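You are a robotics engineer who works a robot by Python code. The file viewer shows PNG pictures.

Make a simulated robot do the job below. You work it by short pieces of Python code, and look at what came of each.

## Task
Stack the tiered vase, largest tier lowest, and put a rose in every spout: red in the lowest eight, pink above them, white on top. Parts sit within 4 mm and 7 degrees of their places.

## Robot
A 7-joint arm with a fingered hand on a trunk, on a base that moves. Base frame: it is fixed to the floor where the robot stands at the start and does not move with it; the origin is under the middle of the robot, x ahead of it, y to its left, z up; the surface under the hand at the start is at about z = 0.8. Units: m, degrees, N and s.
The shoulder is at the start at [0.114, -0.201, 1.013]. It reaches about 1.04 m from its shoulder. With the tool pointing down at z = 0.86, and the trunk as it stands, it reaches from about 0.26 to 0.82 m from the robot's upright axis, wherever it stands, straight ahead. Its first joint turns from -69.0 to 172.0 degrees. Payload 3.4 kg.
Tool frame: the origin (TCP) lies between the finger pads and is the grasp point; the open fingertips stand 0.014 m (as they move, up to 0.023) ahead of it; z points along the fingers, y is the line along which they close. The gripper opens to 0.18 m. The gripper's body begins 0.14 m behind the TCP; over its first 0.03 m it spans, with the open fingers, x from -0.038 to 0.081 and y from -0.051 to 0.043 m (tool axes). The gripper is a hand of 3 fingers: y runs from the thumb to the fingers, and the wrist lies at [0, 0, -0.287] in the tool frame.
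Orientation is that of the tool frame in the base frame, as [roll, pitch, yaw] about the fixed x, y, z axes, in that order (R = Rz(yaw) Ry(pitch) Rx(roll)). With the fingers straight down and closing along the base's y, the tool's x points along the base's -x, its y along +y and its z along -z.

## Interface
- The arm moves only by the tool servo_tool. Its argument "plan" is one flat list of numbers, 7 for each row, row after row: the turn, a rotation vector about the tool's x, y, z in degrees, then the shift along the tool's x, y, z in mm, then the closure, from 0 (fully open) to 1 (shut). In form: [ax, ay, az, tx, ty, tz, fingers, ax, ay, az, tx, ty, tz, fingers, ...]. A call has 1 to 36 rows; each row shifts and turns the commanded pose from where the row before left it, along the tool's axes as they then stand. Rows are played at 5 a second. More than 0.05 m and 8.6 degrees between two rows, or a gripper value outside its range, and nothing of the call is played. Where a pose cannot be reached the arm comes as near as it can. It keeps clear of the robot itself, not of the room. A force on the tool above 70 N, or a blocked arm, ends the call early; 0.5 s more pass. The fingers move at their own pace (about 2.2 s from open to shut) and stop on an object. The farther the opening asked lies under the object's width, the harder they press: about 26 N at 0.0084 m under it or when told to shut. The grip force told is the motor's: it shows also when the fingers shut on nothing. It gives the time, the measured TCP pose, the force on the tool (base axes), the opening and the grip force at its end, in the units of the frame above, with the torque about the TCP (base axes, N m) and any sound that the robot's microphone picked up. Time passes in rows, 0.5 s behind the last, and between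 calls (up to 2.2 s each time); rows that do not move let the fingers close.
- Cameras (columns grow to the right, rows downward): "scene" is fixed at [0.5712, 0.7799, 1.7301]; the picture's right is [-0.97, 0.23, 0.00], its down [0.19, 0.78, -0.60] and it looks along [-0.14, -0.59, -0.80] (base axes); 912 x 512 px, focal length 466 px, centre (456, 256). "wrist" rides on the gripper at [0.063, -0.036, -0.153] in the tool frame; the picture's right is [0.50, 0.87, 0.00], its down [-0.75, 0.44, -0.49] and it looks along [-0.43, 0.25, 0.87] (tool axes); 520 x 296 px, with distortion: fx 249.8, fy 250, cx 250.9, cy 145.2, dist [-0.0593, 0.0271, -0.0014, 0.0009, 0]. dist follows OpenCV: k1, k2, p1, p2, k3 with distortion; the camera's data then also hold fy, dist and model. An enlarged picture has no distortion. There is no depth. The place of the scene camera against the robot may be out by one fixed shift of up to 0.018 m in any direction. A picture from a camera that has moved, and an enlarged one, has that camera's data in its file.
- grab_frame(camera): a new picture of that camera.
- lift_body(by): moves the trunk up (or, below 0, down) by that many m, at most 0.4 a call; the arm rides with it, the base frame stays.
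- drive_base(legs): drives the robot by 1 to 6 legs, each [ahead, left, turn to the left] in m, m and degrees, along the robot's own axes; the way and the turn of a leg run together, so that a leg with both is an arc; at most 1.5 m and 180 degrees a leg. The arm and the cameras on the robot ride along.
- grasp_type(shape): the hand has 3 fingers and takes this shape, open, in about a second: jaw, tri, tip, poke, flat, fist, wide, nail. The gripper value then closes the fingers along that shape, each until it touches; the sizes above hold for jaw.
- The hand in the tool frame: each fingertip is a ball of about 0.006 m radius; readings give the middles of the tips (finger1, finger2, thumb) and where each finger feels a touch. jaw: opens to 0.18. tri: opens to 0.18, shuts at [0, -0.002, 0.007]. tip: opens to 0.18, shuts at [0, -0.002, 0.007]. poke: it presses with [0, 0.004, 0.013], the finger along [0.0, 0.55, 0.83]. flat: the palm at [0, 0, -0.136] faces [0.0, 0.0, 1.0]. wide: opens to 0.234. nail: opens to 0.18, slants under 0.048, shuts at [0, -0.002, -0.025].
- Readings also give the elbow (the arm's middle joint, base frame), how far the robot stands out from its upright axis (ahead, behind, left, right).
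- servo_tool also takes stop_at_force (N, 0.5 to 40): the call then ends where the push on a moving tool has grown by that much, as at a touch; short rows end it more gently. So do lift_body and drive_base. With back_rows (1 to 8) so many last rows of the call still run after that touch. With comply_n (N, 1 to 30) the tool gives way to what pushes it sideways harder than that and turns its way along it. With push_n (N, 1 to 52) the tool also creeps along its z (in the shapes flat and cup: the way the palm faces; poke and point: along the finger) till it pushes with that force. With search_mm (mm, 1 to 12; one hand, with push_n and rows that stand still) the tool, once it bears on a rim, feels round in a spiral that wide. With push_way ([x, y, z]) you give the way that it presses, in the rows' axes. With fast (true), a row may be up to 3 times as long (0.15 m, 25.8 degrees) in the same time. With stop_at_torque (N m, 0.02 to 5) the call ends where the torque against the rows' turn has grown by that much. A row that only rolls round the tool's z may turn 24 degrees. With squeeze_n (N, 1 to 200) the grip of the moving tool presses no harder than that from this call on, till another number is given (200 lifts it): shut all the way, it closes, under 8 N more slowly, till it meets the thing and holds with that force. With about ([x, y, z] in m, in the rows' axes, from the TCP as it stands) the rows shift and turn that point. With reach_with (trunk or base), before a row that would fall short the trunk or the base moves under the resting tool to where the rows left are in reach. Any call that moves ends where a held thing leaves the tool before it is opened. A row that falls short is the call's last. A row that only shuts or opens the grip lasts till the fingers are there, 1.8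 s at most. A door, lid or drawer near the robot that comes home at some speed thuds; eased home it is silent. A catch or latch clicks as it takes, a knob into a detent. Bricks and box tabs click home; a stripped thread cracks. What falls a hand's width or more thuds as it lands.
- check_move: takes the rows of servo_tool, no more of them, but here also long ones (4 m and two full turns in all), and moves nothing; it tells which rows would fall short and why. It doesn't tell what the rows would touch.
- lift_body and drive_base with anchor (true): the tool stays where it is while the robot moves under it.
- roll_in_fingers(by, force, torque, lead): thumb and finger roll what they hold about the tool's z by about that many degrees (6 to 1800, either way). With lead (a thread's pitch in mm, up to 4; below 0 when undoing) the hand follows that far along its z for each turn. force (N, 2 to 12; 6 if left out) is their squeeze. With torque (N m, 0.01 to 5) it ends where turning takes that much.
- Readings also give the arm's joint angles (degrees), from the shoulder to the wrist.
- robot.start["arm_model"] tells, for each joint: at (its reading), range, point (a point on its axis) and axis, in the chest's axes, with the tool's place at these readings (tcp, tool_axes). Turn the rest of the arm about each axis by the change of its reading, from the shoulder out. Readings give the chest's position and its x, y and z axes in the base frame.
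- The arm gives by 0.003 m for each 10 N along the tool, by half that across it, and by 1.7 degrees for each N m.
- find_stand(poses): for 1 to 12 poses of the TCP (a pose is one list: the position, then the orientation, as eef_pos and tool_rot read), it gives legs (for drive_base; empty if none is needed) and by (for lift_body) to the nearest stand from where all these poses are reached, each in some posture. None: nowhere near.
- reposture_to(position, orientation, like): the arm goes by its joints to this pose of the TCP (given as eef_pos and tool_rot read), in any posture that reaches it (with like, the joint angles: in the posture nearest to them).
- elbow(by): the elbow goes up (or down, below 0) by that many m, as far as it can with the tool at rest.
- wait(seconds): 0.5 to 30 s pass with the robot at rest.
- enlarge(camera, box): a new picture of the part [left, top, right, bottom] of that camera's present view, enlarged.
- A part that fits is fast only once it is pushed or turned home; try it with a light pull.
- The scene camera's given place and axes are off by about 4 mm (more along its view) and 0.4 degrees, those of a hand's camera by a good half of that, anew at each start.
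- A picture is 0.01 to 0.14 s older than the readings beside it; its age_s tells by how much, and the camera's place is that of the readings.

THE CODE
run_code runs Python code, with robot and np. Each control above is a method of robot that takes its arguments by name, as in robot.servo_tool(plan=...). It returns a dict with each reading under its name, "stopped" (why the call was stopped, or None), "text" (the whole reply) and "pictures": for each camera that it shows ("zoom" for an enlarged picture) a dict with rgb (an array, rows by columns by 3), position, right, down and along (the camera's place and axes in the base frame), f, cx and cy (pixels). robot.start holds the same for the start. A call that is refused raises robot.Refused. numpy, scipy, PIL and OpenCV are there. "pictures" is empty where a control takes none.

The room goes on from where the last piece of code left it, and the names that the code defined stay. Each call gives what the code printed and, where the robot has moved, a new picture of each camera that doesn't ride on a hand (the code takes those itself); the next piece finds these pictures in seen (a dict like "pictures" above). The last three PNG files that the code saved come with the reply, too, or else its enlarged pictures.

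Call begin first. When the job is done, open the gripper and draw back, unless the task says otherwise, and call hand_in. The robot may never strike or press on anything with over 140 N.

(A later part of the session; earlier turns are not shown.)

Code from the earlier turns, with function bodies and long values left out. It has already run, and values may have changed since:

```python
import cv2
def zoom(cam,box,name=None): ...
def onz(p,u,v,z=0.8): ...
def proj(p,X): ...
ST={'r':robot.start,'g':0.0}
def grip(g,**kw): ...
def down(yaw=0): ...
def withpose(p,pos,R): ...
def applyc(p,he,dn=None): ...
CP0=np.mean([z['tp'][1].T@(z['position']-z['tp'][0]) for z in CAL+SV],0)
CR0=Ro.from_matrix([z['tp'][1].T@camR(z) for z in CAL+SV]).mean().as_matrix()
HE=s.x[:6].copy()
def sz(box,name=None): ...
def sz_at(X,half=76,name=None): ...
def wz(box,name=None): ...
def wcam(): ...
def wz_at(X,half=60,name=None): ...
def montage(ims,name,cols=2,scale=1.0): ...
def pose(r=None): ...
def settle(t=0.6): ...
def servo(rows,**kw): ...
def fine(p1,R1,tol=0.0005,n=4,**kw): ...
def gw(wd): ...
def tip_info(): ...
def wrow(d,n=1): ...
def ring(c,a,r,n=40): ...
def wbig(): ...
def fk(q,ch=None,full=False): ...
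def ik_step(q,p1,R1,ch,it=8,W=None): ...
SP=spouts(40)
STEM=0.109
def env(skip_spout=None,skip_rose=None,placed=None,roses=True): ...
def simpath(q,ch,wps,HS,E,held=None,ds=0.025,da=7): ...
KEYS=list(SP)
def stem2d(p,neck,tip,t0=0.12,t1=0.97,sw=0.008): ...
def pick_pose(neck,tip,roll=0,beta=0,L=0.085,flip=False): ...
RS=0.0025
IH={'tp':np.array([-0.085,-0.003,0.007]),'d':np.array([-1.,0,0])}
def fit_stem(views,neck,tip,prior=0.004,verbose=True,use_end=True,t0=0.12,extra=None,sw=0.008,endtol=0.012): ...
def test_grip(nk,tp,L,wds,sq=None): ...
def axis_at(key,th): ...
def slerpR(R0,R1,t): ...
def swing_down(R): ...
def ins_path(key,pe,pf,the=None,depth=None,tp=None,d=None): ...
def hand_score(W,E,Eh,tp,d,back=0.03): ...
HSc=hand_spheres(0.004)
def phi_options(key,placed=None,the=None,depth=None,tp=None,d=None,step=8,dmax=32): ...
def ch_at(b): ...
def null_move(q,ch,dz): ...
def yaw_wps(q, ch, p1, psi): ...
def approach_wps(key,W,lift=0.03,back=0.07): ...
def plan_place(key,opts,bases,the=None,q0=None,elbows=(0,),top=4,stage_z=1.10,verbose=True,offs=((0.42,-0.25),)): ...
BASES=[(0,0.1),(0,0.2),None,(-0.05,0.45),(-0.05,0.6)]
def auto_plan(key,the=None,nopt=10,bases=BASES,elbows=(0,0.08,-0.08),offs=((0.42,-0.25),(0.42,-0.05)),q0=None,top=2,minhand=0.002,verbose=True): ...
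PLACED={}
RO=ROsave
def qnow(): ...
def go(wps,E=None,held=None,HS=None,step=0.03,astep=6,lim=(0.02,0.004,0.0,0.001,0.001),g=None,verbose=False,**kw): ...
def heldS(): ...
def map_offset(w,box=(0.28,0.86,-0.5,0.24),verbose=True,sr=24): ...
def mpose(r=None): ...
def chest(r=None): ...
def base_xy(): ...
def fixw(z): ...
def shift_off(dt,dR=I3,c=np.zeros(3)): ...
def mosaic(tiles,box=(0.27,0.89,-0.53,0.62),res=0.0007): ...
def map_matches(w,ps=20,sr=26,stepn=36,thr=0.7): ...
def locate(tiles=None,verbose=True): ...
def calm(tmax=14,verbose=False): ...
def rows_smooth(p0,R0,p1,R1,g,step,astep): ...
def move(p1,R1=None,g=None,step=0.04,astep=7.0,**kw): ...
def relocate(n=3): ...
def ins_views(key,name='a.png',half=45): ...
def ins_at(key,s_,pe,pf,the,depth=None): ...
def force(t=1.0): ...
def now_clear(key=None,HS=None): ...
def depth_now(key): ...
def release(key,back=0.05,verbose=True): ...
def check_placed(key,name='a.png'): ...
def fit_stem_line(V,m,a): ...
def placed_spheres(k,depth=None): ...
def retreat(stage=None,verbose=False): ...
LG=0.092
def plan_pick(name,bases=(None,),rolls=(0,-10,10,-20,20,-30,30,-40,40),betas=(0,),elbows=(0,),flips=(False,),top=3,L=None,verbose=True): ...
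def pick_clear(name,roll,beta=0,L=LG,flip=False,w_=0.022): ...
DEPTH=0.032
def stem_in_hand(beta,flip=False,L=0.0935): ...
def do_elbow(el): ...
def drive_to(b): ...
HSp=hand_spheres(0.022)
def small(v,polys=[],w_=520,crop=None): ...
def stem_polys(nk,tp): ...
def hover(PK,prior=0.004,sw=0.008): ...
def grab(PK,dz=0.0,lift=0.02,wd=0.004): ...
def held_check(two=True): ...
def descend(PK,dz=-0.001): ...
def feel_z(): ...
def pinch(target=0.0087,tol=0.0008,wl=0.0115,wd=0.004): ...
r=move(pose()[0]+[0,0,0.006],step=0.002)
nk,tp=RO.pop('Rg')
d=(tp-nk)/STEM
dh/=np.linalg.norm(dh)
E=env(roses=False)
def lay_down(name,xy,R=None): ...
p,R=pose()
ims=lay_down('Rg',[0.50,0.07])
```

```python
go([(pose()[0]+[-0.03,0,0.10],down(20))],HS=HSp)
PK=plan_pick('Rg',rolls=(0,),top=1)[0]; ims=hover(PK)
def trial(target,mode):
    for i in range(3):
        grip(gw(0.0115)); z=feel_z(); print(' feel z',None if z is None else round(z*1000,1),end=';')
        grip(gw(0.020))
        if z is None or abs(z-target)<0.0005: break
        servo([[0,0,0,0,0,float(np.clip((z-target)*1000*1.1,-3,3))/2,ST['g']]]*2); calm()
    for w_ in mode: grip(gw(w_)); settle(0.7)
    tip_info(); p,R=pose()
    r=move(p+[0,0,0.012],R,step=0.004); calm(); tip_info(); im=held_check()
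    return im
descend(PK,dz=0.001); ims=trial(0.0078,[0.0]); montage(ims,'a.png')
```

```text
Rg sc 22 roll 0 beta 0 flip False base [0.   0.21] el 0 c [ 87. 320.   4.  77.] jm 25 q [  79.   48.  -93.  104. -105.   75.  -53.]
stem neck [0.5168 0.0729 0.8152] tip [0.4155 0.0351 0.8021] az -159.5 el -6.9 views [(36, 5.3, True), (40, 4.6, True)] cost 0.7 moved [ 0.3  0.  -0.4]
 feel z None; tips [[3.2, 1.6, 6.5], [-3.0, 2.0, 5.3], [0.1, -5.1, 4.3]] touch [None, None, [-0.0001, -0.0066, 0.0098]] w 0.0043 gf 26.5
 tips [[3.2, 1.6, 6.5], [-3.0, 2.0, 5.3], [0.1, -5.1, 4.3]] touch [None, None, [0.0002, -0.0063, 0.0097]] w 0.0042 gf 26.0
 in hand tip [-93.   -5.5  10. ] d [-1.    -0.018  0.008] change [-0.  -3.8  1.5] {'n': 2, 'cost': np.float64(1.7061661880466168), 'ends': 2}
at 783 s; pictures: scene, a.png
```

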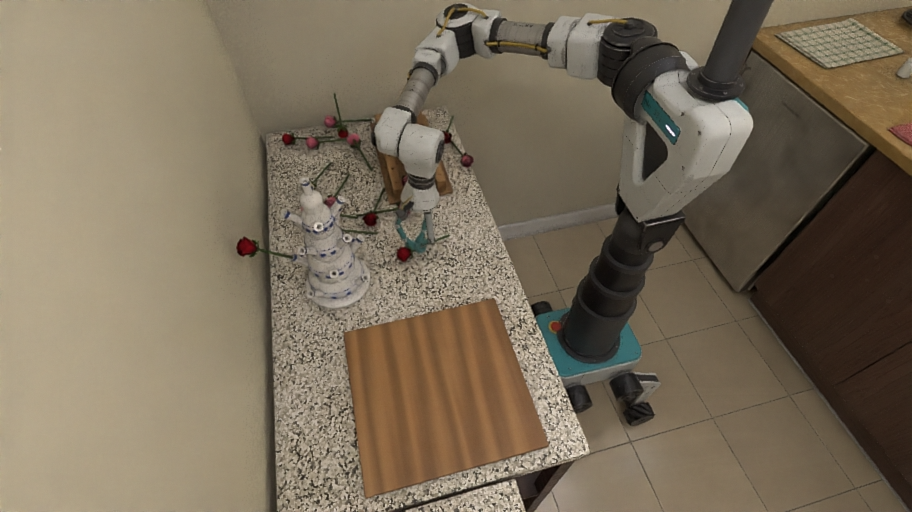

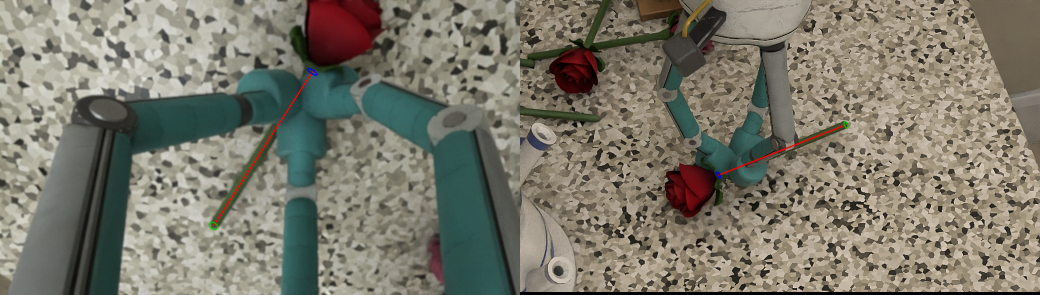

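```python
def wrist_slip():
    # has the stem moved in the hand? compare the wrist view with the model
    p,R=pose(); tp_=p+R@IH['tp']; nk_=tp_-R@IH['d']*STEM; z=zoom('wrist',[90,60,350,250]); z=applyc(withpose(z,p+R@CP0,R@CR0),HE)
    o=stem2d(z,nk_,tp_,t0=0.4,sw=0.01)
    if o is None: print(' slip: stem not seen'); return None
    a,b=proj(z,[nk_,tp_]); e=(b-a)/np.linalg.norm(b-a); k=z['f']/((tp_-z['position'])@z['along'])
    lat=((o['pts'][-3:]-a)@[-e[1],e[0]]).mean()/k*1000; ax=None if o['end'] is None else ((o['end']-b)@e/k-0.0013)*1000
    print(' slip lateral %.1f axial %s'%(lat,None if ax is None else round(ax,1))); return lat,ax
def lift_clear(zs=1.0):
    p,R=pose(); E=env(); best_=None; q,_=ik_step(qnow(),p,R,chest()); b=base_xy()
    for up in (0.06,0.11):
      for hb in (0,0.04):
        for S in ([0.47,b[1]-0.25,1.05],[0.45,b[1]-0.1,1.05]):
            W=[(p+[0,0,up]-R[:,2]*hb,R),(np.array(S),down(swing_down(R)))]; r=simpath(q,chest(),W,HSc,E,heldS())
            if r['ok']:
                c=r['C'][1:].min(0); sc=min(c[0]-0.02,c[1:].min(),r['jm']*0.003)+0.1*min(r['C'][3:,1:].min(),0.05)+0.0001*min(r['jm'],25)
                if best_ is None or sc>best_[0]: best_=(sc,W,c,r['jm'])
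    print(' lift c',(best_[2]*1000).round(0),'jm %.0f'%best_[3]); go(best_[1],E,heldS(),lim=(0.02,0.003,-0.002,-0.003,-0.006))
def entry_imgs(key,half=45):
    p,R=pose(); tp_=p+R@IH['tp']; d=R@IH['d']; m,a=SP[key]; c=(tp_+m)/2; V=[wz_at(c,half),sz_at(c)]
    pol=[np.array([tp_-d*STEM,tp_]),ring(tp_,d,RS),ring(m,a,0.0093),ring(m-a*0.003,a,0.0035)]
    u,v=proj(V[1],c)[0]; u=int(np.clip(u,130,912-130)); v=int(np.clip(v,74,512-74))
    return [small(V[0],pol),small(V[1],pol,crop=(u-130,v-74,u+130,v+74))]
def to_entry(key,bases=BASES,the=None,PL=None,**kw):
    PL=PL or auto_plan(key,the=the,bases=bases,top=1,**kw)[0]; E=env(key)
    go(PL['Y'],E,heldS()); drive_to(PL['b']); do_elbow(PL['el'])
    go(PL['A'][:1],E,heldS()); wrist_slip()
    go(PL['A'][1:],E,heldS(),step=0.012); go(PL['W'][:1],E,heldS(),step=0.005); calm(); fine(*PL['W'][0]); calm(); wrist_slip()
    print(' clear',now_clear(key),'q',qnow()); return PL
def insert(PL):
    key=PL['key']; a=SP[key][1]; F0=force(1.5)
    for s_ in (-0.006,-0.016,-0.027):
        p1,R1=ins_at(key,s_,PL['pe'],PL['pf'],PL['the'])
        r=move(p1,R1,step=0.003,astep=1.5,stop_at_force=2.5); f=force(0.8)-F0
        if r['stopped'] or np.linalg.norm(f)>1.8:
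            print(' HALT at depth %.1f'%(1000*depth_now(key)),'F',f.round(2),'axial %.2f'%(f@a)); return False
    p1,R1=ins_at(key,-0.0305,PL['pe'],PL['pf'],PL['the']); move(p1,R1,step=0.0015,astep=1.0,stop_at_force=2.5)
    for i in range(9):
        f=force(1.2)-F0
        if f@a>1.2: break
        servo(wrow(-a*0.9))
    print(' bottom at %.1f'%(1000*depth_now(key)),'axial %.2f lateral %.2f'%(f@a,np.linalg.norm(f-a*(f@a))),'clear',now_clear(key))
    return f@a>1.2 and depth_now(key)>0.0285
def finish(key):
    a=SP[key][1]; servo(wrow(a*0.4)); release(key)
    m,a=SP[key]; c=m+a*0.05; V=[wz_at(c,110),sz_at(c)]; fit_stem_line(V,m,a); tp_=m-a*DEPTH
    return [small(v,stem_polys(tp_+a*STEM,tp_)+[ring(m,a,0.0093)]) for v in V]
RO.pop('Rg'); lift_clear(); key=(1,3); PL=to_entry(key); montage(entry_imgs(key),'a.png')
```

```text
lift c [120. 322.  68.  82.  59.] jm 15
(1, 3) sc 21 phi -64 -64 base [0.  0.1] el 0.08 of (0.42, -0.05) c [50. 45. 77. 18. 17.] ins [62. 51. 77. 18.] jm 18 q [  64.   49.  -75.   89. -143.   11.  -18.]
 base [0.0011, 0.1063, 0.4] None
 slip lateral -0.7 axial 1.1
 slip lateral -0.9 axial 0.8
 clear [103.  50. 105.  37.] q [  74.1   46.4  -85.2   81.  -132.6    6.6  -22.1]
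at 829 s; pictures: scene, a.png
```

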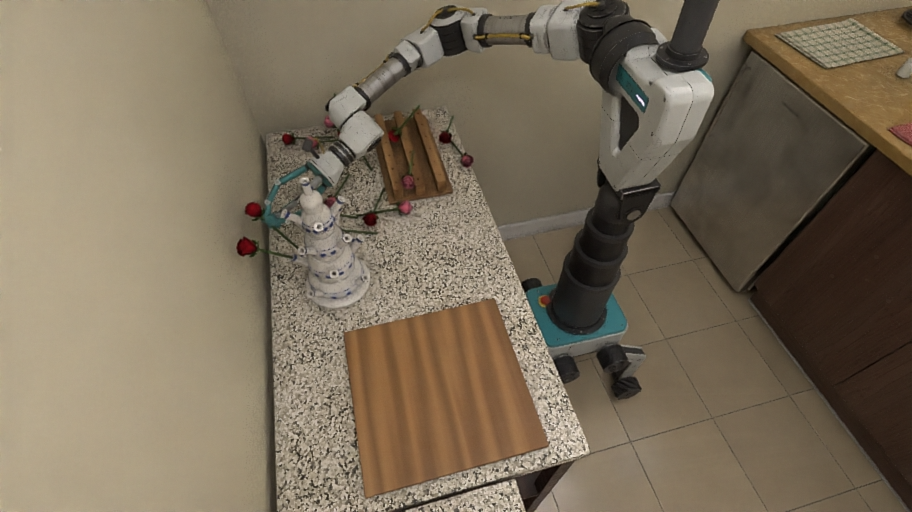

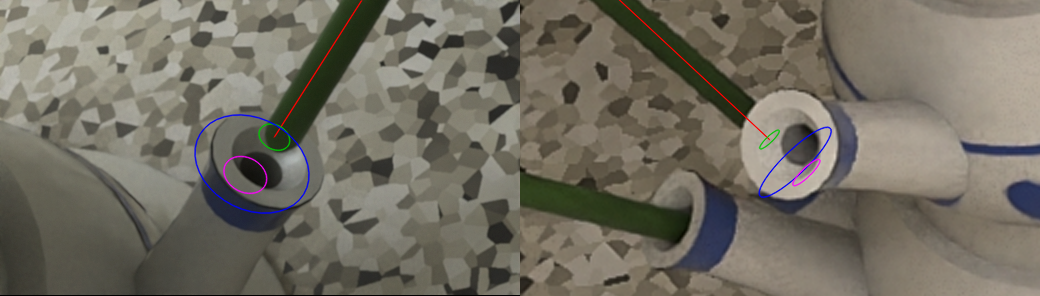

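```python
def band_shift(v,m,a,rng=0.005):
    f=cv2.GaussianBlur(v['rgb'].astype(np.float32),(0,0),1.0); bl=np.clip(((f[...,2]-f[...,0])/(f.sum(2)/3+8)-0.12)/0.25,0,1)*np.clip(((f[...,2]-f[...,1])/(f.sum(2)/3+8)-0.08)/0.2,0,1)
    mk=np.zeros(bl.shape,np.uint8); top=proj(v,ring(m,a,0.0093)); lo=proj(v,ring(m-a*0.0068,a,0.0076))
    cv2.fillConvexPoly(mk,cv2.convexHull(np.round(np.r_[top,lo]*8).astype(np.int32)),255,cv2.LINE_AA,3); cv2.fillConvexPoly(mk,cv2.convexHull(np.round(top*8).astype(np.int32)),0,cv2.LINE_AA,3)
    k=v['f']/((m-v['position'])@v['along']); n=int(rng*k); ys,xs=np.where(mk>0)
    if len(ys)<50: return None
    x0,x1,y0,y1=xs.min()-8,xs.max()+9,ys.min()-8,ys.max()+9
    B=cv2.copyMakeBorder(bl,200,200,200,200,cv2.BORDER_CONSTANT); Mk=cv2.copyMakeBorder(mk.astype(np.float32)/255,200,200,200,200,cv2.BORDER_CONSTANT)
    c=cv2.matchTemplate(B[y0+200-n:y1+200+n,x0+200-n:x1+200+n],Mk[y0+200:y1+200,x0+200:x1+200],cv2.TM_CCOEFF_NORMED); i=np.unravel_index(c.argmax(),c.shape)
    d=np.array([i[1]-n,i[0]-n])/k
    return d[0]*v['right']+d[1]*v['down'],float(c[i]),d
SP0={k:(m.copy(),a.copy()) for k,(m,a) in SP.items()}
def visual_fix(PL):
    key=PL['key']; p,R=pose(); m,a=SP[key]; tp_=p+R@IH['tp']; nk_=tp_-R@IH['d']*STEM
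    def cam(box): z=zoom('wrist',box); return applyc(withpose(z,p+R@CP0,R@CR0),HE)
    u,v=proj(wcam(),(m+tp_)/2)[0]; z=cam([round(u-45),round(v-26),round(u+45),round(v+26)]); bs=band_shift(z,m,a)
    z2=cam([90,60,350,250]); o=stem2d(z2,nk_,tp_,t0=0.4,sw=0.01)
    if o is not None:
        A_,B_=proj(z2,[nk_,tp_]); e=(B_-A_)/np.linalg.norm(B_-A_); n_=np.array([-e[1],e[0]]); k=z2['f']/((tp_-z2['position'])@z2['along'])
        c=o['pts'].mean(0); X=c+o['e']*((B_-c)@e)/(o['e']@e); lat=(X-B_)@n_/k; dv=lat*(n_[0]*z2['right']+n_[1]*z2['down'])
        if abs(lat)<0.004:
            g=IH['tp']-IH['d']*0.093; IH['tp']=IH['tp']+R.T@dv; IH['d']=(IH['tp']-g)/np.linalg.norm(IH['tp']-g)
        print(' stem lateral %.1f'%(lat*1000),end=';')
    if bs and bs[1]>0.6:
        # keep the shift across the bore, seen along the camera's ray
        ray_=m-z['position']; ray_/=np.linalg.norm(ray_); dm=bs[0]; dm=dm-a*(dm@a); SP[key]=(m+dm,a)
    print(' mouth shift',None if not bs else ((bs[2]*1000).round(1),round(bs[1],2)))
    p1,R1=ins_at(key,0.004,PL['pe'],PL['pf'],PL['the']); move(p1,R1,step=0.002,astep=1); calm()
visual_fix(PL); ims=entry_imgs(key)
ok=insert(PL)
if ok: ims+=finish(key)
else: ims+=entry_imgs(key,80)
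montage(ims,'a.png')
```

```text
stem lateral -0.9; mouth shift (array([2.1, 1. ]), 0.74)
 bottom at 31.2 axial 1.64 lateral 0.32 clear [61. 69. 76. 19.]
 placed: views 2 off axis 5.0 deg tilt 43.7
at 857 s; pictures: scene, a.png
```

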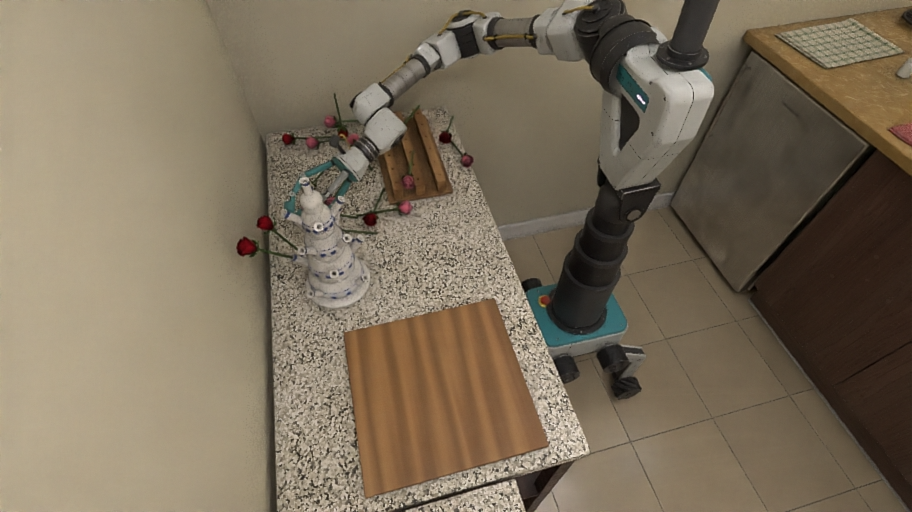

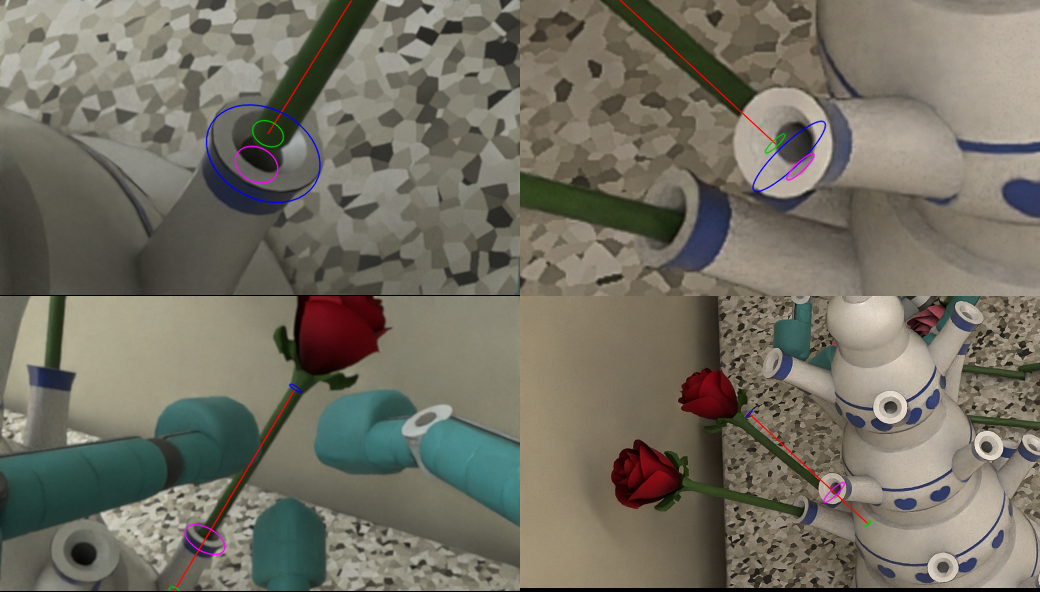

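```python
SP[key]=SP0[key]; retreat()
sv=dict(PLACED); PLACED={k:1 for k in KEYS}
for n_ in ('Pa','Pb','Pc','W','Rb','Rf'):
    for roll in (-30,-15,0,15,30): print(n_,roll,pick_clear(n_,roll),pick_clear(n_,roll,flip=True) if n_ in ('Pa','Pb','Rb') else '')
PLACED=sv
PK=plan_pick('Rf',top=2)[0]
```

```text
retreat c [  46.  114.   97.   43. 1000.] jm 18
  q [ 130.9   32.9 -112.5  108.7  -60.3   81.   -58. ] pred [ 138.   31. -122.  108.  -55.   76.  -64.] c [  46.  144.  120.   50. 1000.]
Pa -30 {'wall': 217, 'table': -3, 'vase': 67, 'Rb': 9} {'wall': 208, 'table': 3, 'vase': -56, 'Rb': 13}
Pa -15 {'wall': 252, 'table': 0, 'vase': 44, 'Rb': 7} {'wall': 211, 'table': 6, 'vase': -31, 'Rb': 11}
Pa 0 {'wall': 240, 'table': 7, 'vase': 13, 'Rb': 3} {'wall': 216, 'table': 8, 'vase': 14, 'Rb': 9}
Pa 15 {'wall': 230, 'table': 5, 'vase': -34, 'Rb': -3} {'wall': 223, 'table': 5, 'vase': 34, 'Rb': 7, 'Pg': 6}
Pa 30 {'wall': 223, 'table': 2, 'vase': -57, 'Rb': -6} {'wall': 212, 'table': -3, 'vase': 54, 'Rb': 3, 'Pg': -10}
Pb -30 {'wall': 51, 'table': 2, 'vase': -47, 'Pc': -2, 'Rf': -3} {'wall': 119, 'table': 2, 'vase': 87, 'Pc': -10}
Pb -15 {'wall': 67, 'table': 5, 'vase': -63, 'Pc': -3, 'Rf': 5} {'wall': 112, 'table': 5, 'vase': 45, 'Pc': -8}
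Pb 0 {'wall': 82, 'table': 7, 'vase': 4, 'Pc': -6, 'Rf': 13} {'wall': 105, 'table': 7, 'vase': -2, 'Pc': -4, 'Rf': 15}
Pb 15 {'wall': 96, 'table': 4, 'vase': 43, 'Pc': -10} {'wall': 98, 'table': 4, 'vase': -65, 'Pc': -1, 'Rf': 9}
Pb 30 {'wall': 109, 'table': 1, 'vase': 73, 'Pc': -14} {'wall': 87, 'table': 1, 'vase': -41, 'Pc': 2, 'Rf': 0}
Pc -30 {'wall': 183, 'table': 0, 'vase': 17} 
Pc -15 {'wall': 168, 'table': 3, 'vase': 46} 
Pc 0 {'wall': 149, 'table': 5, 'vase': 48} 
Pc 15 {'wall': 82, 'table': 2, 'vase': 54} 
Pc 30 {'wall': 6, 'table': 0, 'vase': 77} 
W -30 {'wall': 131, 'table': 0, 'vase': 91} 
W -15 {'wall': 118, 'table': 4, 'vase': 94} 
W 0 {'wall': 100, 'table': 5, 'vase': 112} 
W 15 {'wall': 47, 'table': 2, 'vase': 140} 
W 30 {'wall': -27, 'table': -1, 'vase': 172} 
Rb -30 {'wall': 277, 'table': 4, 'vase': 20, 'Pa': -9} {'wall': 100, 'table': 4, 'vase': 27, 'Pa': -1}
Rb -15 {'wall': 265, 'table': 7, 'vase': 20, 'Pa': -7} {'wall': 179, 'table': 7, 'vase': 18, 'Pa': 0}
Rb 0 {'wall': 245, 'table': 8, 'vase': 26, 'Pa': -5} {'wall': 243, 'table': 8, 'vase': 23, 'Pa': 3}
Rb 15 {'wall': 173, 'table': 5, 'vase': 27, 'Pa': -1} {'wall': 264, 'table': 2, 'vase': 40, 'Pa': 2, 'Pg': 12}
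Rb 30 {'wall': 95, 'table': 3, 'vase': 25, 'Pa': -3} {'wall': 280, 'table': 0, 'vase': 60, 'Pa': 2, 'Pg': 0}
Rf -30 {'wall': 87, 'table': -1, 'vase': -74} 
Rf -15 {'wall': 104, 'table': 2, 'vase': -20} 
Rf 0 {'wall': 118, 'table': 4, 'vase': -26} 
Rf 15 {'wall': 131, 'table': 1, 'vase': -16} 
Rf 30 {'wall': 144, 'table': -1, 'vase': 28, 'Rb': 12} 
Rf sc 20 roll 0 beta 0 flip False base [0.   0.11] el 0 c [ 49. 118.   4.  16.] jm 16 q [ 102.   24. -131.   64.  -68.   58.  -42.]
Rf sc 20 roll 10 beta 0 flip False base [0.   0.11] el 0 c [ 94. 127.   2.  17.] jm 20 q [ 100.   32. -127.   68.  -66.   51.  -48.]
at 863 s; pictures: scene
```

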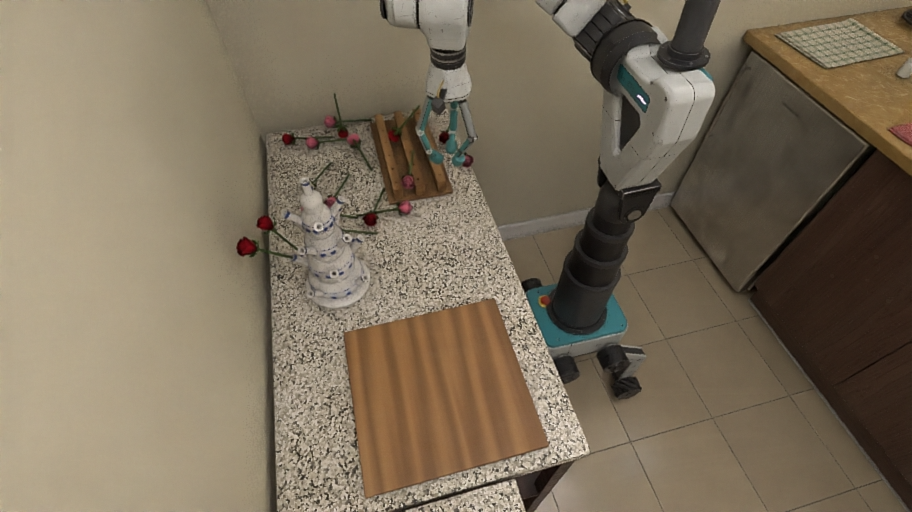

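```python
import inspect
names='plan_pick hover descend grip settle tip_info held_check lift_clear to_entry visual_fix entry_imgs insert finish retreat lay_down go move fine servo wrow gw calm force pose down drive_to do_elbow pick_pose pick_clear auto_plan plan_place phi_options simpath env heldS HSp HSc wrist_slip now_clear fit_stem wz wz_at sz_at sz wbig tri onz proj small draw stem_polys montage overlay_arm check_placed'.split()
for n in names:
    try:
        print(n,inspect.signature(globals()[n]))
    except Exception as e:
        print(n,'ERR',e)
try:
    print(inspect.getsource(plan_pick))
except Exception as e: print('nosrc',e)
print({k:(np.round(v[0],3),np.round(v[1],3)) for k,v in RO.items()})
print(PLACED.keys())
print({k:(v if np.size(v)<4 else '...') for k,v in PK.items()} if isinstance(PK,dict) else type(PK))
```

```text
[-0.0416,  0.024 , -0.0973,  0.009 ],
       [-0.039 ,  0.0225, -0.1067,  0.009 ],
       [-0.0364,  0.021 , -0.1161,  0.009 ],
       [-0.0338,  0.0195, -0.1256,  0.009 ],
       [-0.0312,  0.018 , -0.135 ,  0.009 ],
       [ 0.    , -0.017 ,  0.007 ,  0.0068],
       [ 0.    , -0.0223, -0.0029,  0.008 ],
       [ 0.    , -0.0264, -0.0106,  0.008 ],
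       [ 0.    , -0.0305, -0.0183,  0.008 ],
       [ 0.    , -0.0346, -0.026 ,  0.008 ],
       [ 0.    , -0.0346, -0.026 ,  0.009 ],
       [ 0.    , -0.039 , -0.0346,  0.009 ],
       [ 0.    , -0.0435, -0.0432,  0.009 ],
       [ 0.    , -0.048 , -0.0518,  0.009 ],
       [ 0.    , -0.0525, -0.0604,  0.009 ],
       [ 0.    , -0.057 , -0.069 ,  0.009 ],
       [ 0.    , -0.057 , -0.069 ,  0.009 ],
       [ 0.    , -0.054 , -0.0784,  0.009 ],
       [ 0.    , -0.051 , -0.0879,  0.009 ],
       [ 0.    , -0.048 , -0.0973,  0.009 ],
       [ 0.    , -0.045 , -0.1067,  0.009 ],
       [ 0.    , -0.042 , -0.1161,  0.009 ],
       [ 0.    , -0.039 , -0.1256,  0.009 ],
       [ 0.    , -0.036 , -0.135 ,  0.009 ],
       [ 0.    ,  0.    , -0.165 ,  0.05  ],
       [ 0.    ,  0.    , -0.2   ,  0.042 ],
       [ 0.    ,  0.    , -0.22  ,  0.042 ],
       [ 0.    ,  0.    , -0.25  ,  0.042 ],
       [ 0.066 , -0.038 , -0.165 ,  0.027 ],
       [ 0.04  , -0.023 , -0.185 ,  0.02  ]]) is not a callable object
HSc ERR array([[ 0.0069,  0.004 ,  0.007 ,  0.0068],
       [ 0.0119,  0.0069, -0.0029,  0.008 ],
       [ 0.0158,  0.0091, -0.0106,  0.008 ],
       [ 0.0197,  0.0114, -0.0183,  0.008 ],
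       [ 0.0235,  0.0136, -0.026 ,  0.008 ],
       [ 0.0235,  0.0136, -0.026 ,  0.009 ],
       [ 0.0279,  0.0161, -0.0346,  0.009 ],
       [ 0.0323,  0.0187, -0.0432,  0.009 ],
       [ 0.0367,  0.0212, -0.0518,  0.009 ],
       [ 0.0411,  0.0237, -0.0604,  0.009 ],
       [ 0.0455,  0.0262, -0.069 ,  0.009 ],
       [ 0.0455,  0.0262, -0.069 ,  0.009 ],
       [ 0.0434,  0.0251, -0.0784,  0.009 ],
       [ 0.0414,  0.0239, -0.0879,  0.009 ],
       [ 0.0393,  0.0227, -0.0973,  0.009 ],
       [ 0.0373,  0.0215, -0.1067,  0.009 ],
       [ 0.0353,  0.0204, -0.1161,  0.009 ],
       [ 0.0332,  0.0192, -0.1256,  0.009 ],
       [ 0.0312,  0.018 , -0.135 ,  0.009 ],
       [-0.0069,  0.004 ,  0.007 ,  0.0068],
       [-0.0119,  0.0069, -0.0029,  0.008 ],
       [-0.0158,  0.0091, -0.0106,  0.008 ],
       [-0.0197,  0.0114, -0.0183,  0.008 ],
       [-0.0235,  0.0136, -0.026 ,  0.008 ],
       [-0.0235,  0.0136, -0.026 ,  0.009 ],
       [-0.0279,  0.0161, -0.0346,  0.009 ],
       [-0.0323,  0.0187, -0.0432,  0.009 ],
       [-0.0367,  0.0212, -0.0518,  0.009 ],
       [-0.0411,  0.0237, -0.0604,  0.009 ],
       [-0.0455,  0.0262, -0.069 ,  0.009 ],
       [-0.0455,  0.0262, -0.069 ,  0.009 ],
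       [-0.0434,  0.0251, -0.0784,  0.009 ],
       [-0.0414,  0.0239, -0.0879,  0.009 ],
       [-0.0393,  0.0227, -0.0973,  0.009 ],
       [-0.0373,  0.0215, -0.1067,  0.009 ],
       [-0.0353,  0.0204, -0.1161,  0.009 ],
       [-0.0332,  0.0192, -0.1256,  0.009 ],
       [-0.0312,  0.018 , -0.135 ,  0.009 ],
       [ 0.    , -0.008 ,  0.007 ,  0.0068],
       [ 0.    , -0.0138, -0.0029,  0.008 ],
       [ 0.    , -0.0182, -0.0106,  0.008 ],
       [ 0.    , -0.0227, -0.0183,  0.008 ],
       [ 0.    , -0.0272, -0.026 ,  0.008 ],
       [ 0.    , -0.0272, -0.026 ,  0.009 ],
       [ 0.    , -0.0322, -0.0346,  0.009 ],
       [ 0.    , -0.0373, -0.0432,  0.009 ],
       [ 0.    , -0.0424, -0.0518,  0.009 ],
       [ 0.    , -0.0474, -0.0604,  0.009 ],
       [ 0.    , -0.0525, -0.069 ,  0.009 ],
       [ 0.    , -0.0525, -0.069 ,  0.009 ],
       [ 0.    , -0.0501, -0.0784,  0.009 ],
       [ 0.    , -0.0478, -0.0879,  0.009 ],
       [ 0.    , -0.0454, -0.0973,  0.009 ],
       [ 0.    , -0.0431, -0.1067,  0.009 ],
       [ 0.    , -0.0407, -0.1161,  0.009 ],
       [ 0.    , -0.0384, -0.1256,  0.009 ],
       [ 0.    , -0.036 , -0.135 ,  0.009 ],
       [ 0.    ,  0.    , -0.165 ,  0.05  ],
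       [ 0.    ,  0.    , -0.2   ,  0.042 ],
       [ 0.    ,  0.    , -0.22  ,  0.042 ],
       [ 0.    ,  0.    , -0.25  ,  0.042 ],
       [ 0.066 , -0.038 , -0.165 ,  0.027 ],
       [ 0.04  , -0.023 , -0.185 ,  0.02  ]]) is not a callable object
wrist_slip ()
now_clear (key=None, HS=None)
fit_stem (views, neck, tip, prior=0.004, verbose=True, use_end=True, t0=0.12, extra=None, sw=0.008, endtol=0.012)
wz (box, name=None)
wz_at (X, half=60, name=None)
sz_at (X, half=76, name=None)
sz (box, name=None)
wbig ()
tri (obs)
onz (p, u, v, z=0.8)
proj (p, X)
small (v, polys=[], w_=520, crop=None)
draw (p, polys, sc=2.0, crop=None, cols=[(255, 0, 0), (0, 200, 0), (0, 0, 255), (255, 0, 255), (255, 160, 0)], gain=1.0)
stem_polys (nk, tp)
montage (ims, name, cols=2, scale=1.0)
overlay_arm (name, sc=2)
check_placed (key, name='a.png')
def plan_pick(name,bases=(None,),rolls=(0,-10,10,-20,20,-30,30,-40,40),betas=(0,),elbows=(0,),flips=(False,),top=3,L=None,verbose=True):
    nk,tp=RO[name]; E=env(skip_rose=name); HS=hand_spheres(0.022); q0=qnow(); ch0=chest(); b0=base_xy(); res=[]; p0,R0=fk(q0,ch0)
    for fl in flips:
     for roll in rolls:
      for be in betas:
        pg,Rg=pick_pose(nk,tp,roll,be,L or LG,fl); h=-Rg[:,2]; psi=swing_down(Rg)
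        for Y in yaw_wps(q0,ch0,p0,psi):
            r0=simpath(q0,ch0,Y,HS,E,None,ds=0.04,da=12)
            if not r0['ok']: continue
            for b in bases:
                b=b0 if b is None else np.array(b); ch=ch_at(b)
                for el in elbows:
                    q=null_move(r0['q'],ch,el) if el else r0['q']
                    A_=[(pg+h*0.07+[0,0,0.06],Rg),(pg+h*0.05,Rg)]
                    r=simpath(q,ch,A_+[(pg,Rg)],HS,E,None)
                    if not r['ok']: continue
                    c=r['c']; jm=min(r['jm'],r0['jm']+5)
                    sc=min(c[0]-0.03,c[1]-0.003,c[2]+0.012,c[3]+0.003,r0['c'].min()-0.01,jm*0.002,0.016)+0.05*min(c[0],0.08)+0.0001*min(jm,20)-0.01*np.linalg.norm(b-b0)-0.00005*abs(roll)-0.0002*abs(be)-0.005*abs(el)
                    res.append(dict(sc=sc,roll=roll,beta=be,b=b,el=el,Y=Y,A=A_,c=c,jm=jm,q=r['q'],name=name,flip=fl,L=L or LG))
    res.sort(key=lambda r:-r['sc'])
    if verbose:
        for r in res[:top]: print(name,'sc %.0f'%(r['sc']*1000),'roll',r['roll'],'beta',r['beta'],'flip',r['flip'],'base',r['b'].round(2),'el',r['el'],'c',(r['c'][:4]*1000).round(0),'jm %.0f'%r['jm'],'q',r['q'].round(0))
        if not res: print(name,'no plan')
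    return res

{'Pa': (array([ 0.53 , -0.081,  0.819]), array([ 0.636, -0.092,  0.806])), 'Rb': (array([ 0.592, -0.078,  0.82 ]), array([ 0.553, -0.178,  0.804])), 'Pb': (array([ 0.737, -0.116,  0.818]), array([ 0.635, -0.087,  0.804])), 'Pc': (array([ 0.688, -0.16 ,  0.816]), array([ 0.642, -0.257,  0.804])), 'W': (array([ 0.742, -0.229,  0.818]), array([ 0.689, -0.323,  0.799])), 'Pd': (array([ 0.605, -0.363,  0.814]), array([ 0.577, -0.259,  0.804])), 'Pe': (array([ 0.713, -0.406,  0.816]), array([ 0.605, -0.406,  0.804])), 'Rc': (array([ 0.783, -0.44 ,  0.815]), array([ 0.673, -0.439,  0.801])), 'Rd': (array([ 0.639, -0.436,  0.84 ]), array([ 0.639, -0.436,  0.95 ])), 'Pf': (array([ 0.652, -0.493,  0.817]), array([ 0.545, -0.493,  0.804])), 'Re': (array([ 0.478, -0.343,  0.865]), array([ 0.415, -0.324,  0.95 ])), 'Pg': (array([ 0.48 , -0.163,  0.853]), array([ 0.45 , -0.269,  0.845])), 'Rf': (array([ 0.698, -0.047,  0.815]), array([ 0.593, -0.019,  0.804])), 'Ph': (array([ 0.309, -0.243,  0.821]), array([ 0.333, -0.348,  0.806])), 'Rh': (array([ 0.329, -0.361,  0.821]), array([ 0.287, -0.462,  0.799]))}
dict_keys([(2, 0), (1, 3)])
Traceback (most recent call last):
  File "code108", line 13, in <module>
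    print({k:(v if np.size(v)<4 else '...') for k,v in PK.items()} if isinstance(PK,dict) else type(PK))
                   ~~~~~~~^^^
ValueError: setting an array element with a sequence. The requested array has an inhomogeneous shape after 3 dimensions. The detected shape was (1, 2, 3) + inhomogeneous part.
at 863 s; pictures: none, as the robot has not moved
```

```python
def take(PK,dz=0.001):
    descend(PK,dz=dz); grip(1.0); settle(0.7); tip_info()
    move(pose()[0]+[0,0,0.012],step=0.004); calm(); tip_info(); return held_check()
print(PK['name'],PK['roll'],PK['b'],PK['el'])
ims=hover(PK); montage(ims,'a.png'); print(RO['Rf'])
```

```text
Rf 0 [0.0011 0.1062] 0
stem neck [ 0.6977 -0.0467  0.8154] tip [ 0.5931 -0.0184  0.8032] az 164.8 el -6.5 views [(37, 5.3, True), (36, 4.8, True)] cost 0.2 moved [ 0.2  0.3 -0.6]
(array([ 0.6977, -0.0467,  0.8154]), array([ 0.5931, -0.0184,  0.8032]))
at 876 s; pictures: scene, a.png
```

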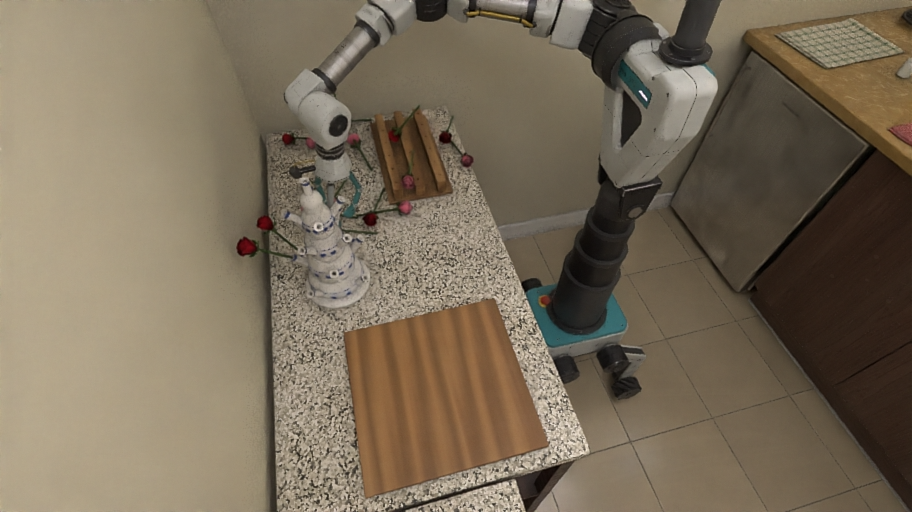

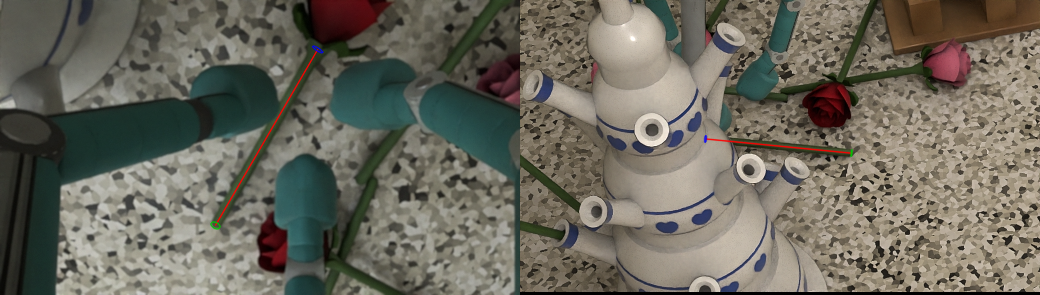

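```python
ims=take(PK); montage(ims,'a.png')
```

```text
tips [[2.1, 3.0, 6.9], [-4.2, 3.2, 5.7], [0.2, -4.6, 2.9]] touch [None, None, [-0.0002, -0.0052, 0.0101]] w 0.0041 gf 26.2
 tips [[2.1, 3.0, 6.9], [-4.2, 3.2, 5.7], [0.2, -4.6, 2.9]] touch [None, None, [0.0001, -0.0052, 0.0094]] w 0.004 gf 25.9
 in hand tip [-91.9  -3.8  10.6] d [-1.   -0.01  0.01] change [ 1.1 -2.4  2.3] {'n': 2, 'cost': np.float64(1.334735520514083), 'ends': 2}
at 902 s; pictures: scene, a.png
```

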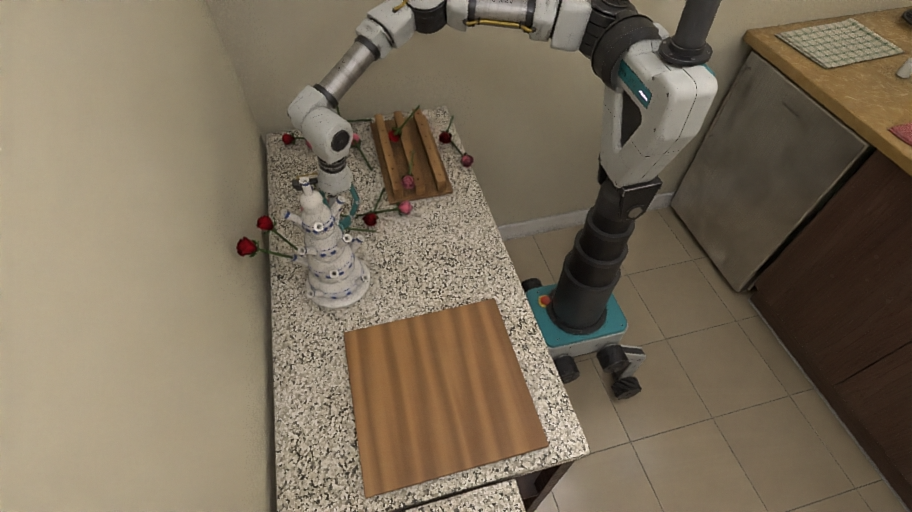

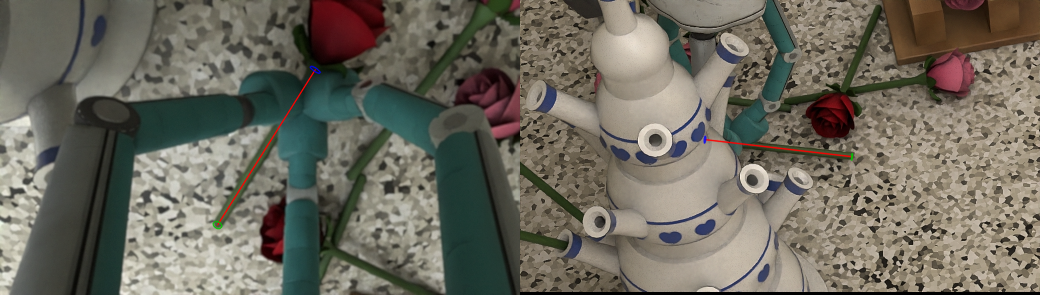

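```python
RO.pop('Rf'); lift_clear(); key=(2,3); PL=to_entry(key); visual_fix(PL); ims=entry_imgs(key); montage(ims,'a.png')
```

```text
lift c [ 60. 122.  70.  24.  35.] jm 25
(2, 3) sc 34 phi -96 -96 base [-0.05  0.45] el -0.08 of (0.42, -0.05) c [ 54. 157.  87.  31.  40.] ins [ 54. 158.  87.  31.] jm 19 q [  78.   71. -115.   72. -100.  -43.  -37.]
 base [-0.0443, 0.4407, -0.6] None
  >> heard: thud, thud
  >> stopped in row 23: the held thing left the tool; the commanded pose is now the measured one
Traceback (most recent call last):
  File "code114", line 1, in <module>
    RO.pop('Rf'); lift_clear(); key=(2,3); PL=to_entry(key); visual_fix(PL); ims=entry_imgs(key); montage(ims,'a.png')
                                              ~~~~~~~~^^^^^
  File "code105", line 27, in to_entry
    go(PL['A'][:1],E,heldS()); wrist_slip()
    ~~^^^^^^^^^^^^^^^^^^^^^^^
  File "code83", line 12, in go
    if rr['stopped'] or 'leant' in rr['text']: raise RuntimeError('stopped')
                                               ^^^^^^^^^^^^^^^^^^^^^^^^^^^^^
RuntimeError: stopped
at 936 s; pictures: scene
```

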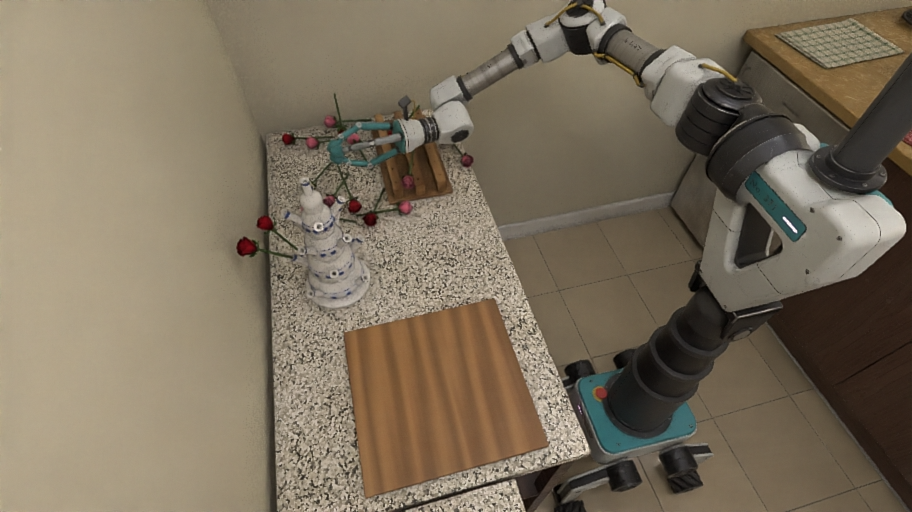

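```python
calm(); tip_info(); print(pose()[0], ST['r']['text'][:1500])
ims=[small(sz([290,150,420,250]),[],w_=900),small(wbig(),[],w_=900)]
montage(ims,'a.png',cols=1)
```

```text
tips [[4.2, 0.7, 7.0], [-2.8, 1.9, 7.5], [-0.3, -0.2, 4.7]] touch None w 0.0 gf 25.5
[ 0.6448 -0.0613  1.0456] clock: 940.4
eef_pos: [0.6448, -0.0613, 1.0456]
tool_rot: [-84.4, -50.5, -82.2]
contact_force: [-0.2, 0.0, -0.4]
mean force: [-0.19, 0.13, 0.03]
moment: [0.02, 0.0, -0.03]
gripper_width: 0.0
gripper_force: 25.5
shape: jaw
fingertips: [[0.0042, 0.0007, 0.007], [-0.0028, 0.0019, 0.0075], [-0.0003, -0.0002, 0.0047]]
joint angles: [96.7, 82.0, -124.2, 82.1, -109.3, -35.5, -29.9]
elbow: [0.0633, -0.1337, 1.2311]
trunk travel left (down, up): [-0.347, 0.196]
robot x, y, heading: [-0.0443, 0.4407, -0.6]
stands out: [0.711, 0.279, 0.27, 0.677]
chest position: [-0.0327, 0.4355, 1.2393]
chest axes: [[0.9992, -0.0061, -0.0403], [0.0064, 1.0, 0.0066], [0.0403, -0.0068, 0.9992]]
at 940 s; pictures: scene, a.png
```

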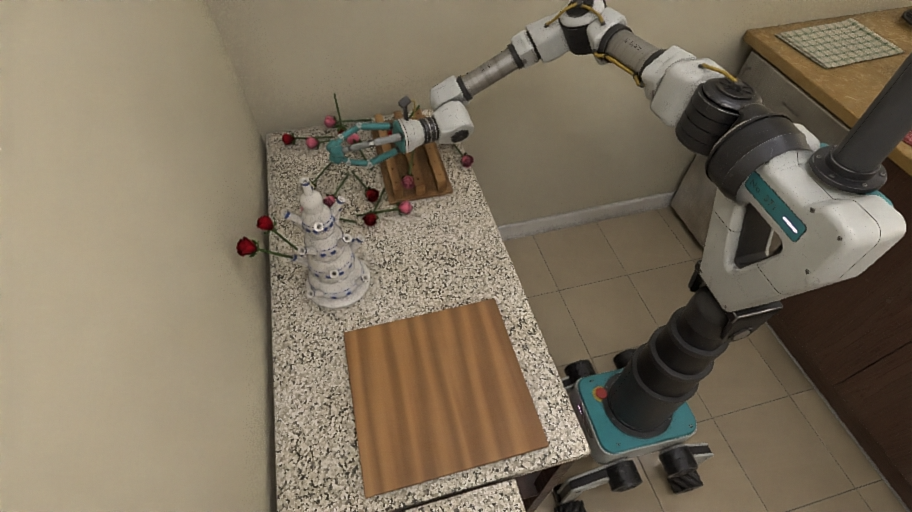

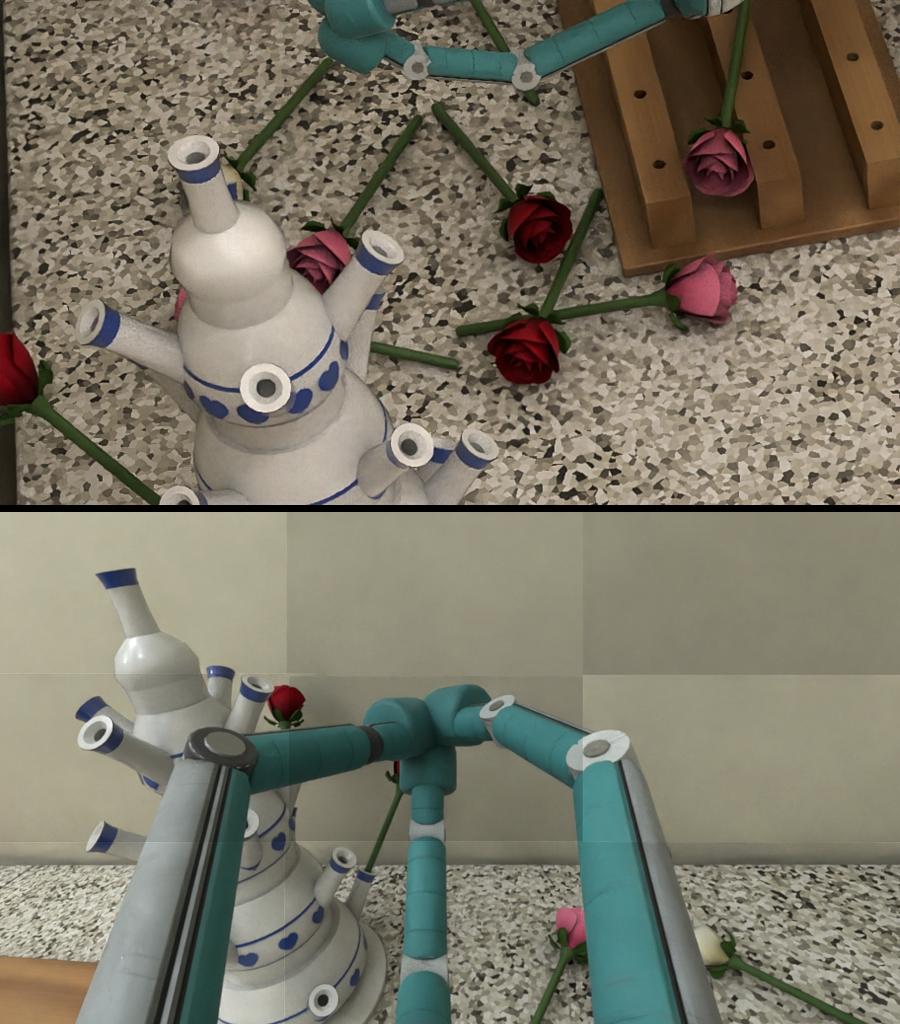

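```python
import time
z=sz([290,150,420,250]); k=z['rgb'].shape[1]/900
nk=onz(z,510*k,198*k,0.815); tp=onz(z,435*k,103*k,0.803); print(nk,tp,np.linalg.norm(nk-tp))
RO['Rf']=(nk,nk+(tp-nk)/np.linalg.norm(tp-nk)*STEM)
grip(gw(0.022)); retreat()
```

```text
[ 0.5986 -0.1732  0.815 ] [ 0.6315 -0.272   0.803 ] 0.10489623479499455
 retreat c [ 118.  242.  140.   75. 1000.] jm 20
  q [108.7  32.5 -85.1  98.4 -74.9 101.2   4.6] pred [115.  32. -98.  98. -70.  92.   1.] c [ 156.  270.  157.   75. 1000.]
at 949 s; pictures: scene, 1268_zoom.png
```

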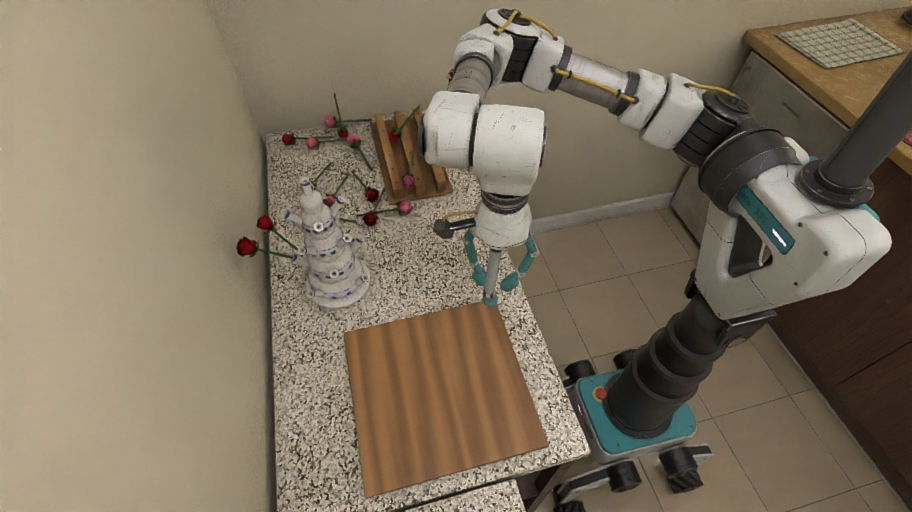

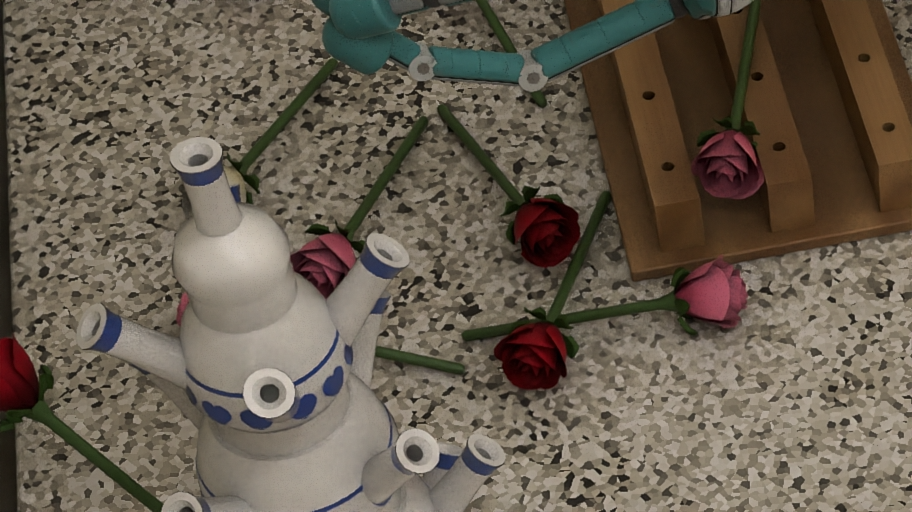

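```python
t0=time.time()
res=plan_pick('Rf',bases=((0,0.1),(0,0.2),(0,0.3)),rolls=(0,-10,10,20),elbows=(0,0.08)); print(time.time()-t0)
PK=res[0]; ims=hover(PK); montage(ims,'a.png')
```

```text
Rf no plan
0.40873146057128906
Traceback (most recent call last):
  File "code117", line 3, in <module>
    PK=res[0]; ims=hover(PK); montage(ims,'a.png')
       ~~~^^^
IndexError: list index out of range
at 949 s; pictures: none, as the robot has not moved
```

```python
nk,tp=RO['Rf']; pg,Rg=pick_pose(nk,tp,0,0,LG,False); psi=swing_down(Rg); q0=qnow(); ch0=chest(); p0,R0=fk(q0,ch0); print(psi,swing_down(R0),q0,p0)
for Y in yaw_wps(q0,ch0,p0,psi):
    r0=simpath(q0,ch0,Y,HSp,env(),None,ds=0.04,da=12); print(len(Y),r0['ok'],r0['q'].round(0),r0['c'])
    if r0['ok']:
        h=-Rg[:,2]
        r=simpath(r0['q'],ch_at((0,0.1)),[(pg+h*0.07+[0,0,0.06],Rg),(pg,Rg)],HSp,env(skip_rose='Rf')); print(r['ok'],r['q'].round(0))
```

```text
-71.5959748688916 152.90953327332116 [108.7  32.5 -85.1  98.4 -74.9 101.2   4.6] [0.4153 0.3939 1.102 ]
2 True [ 102.   31.  -76.   98.  -80.  107. -130.] [0.2949 0.3546 0.2801 0.3081 1.    ]
False [  86.   51.  -75.   77.  -91.   97. -172.]
at 949 s; pictures: none, as the robot has not moved
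```

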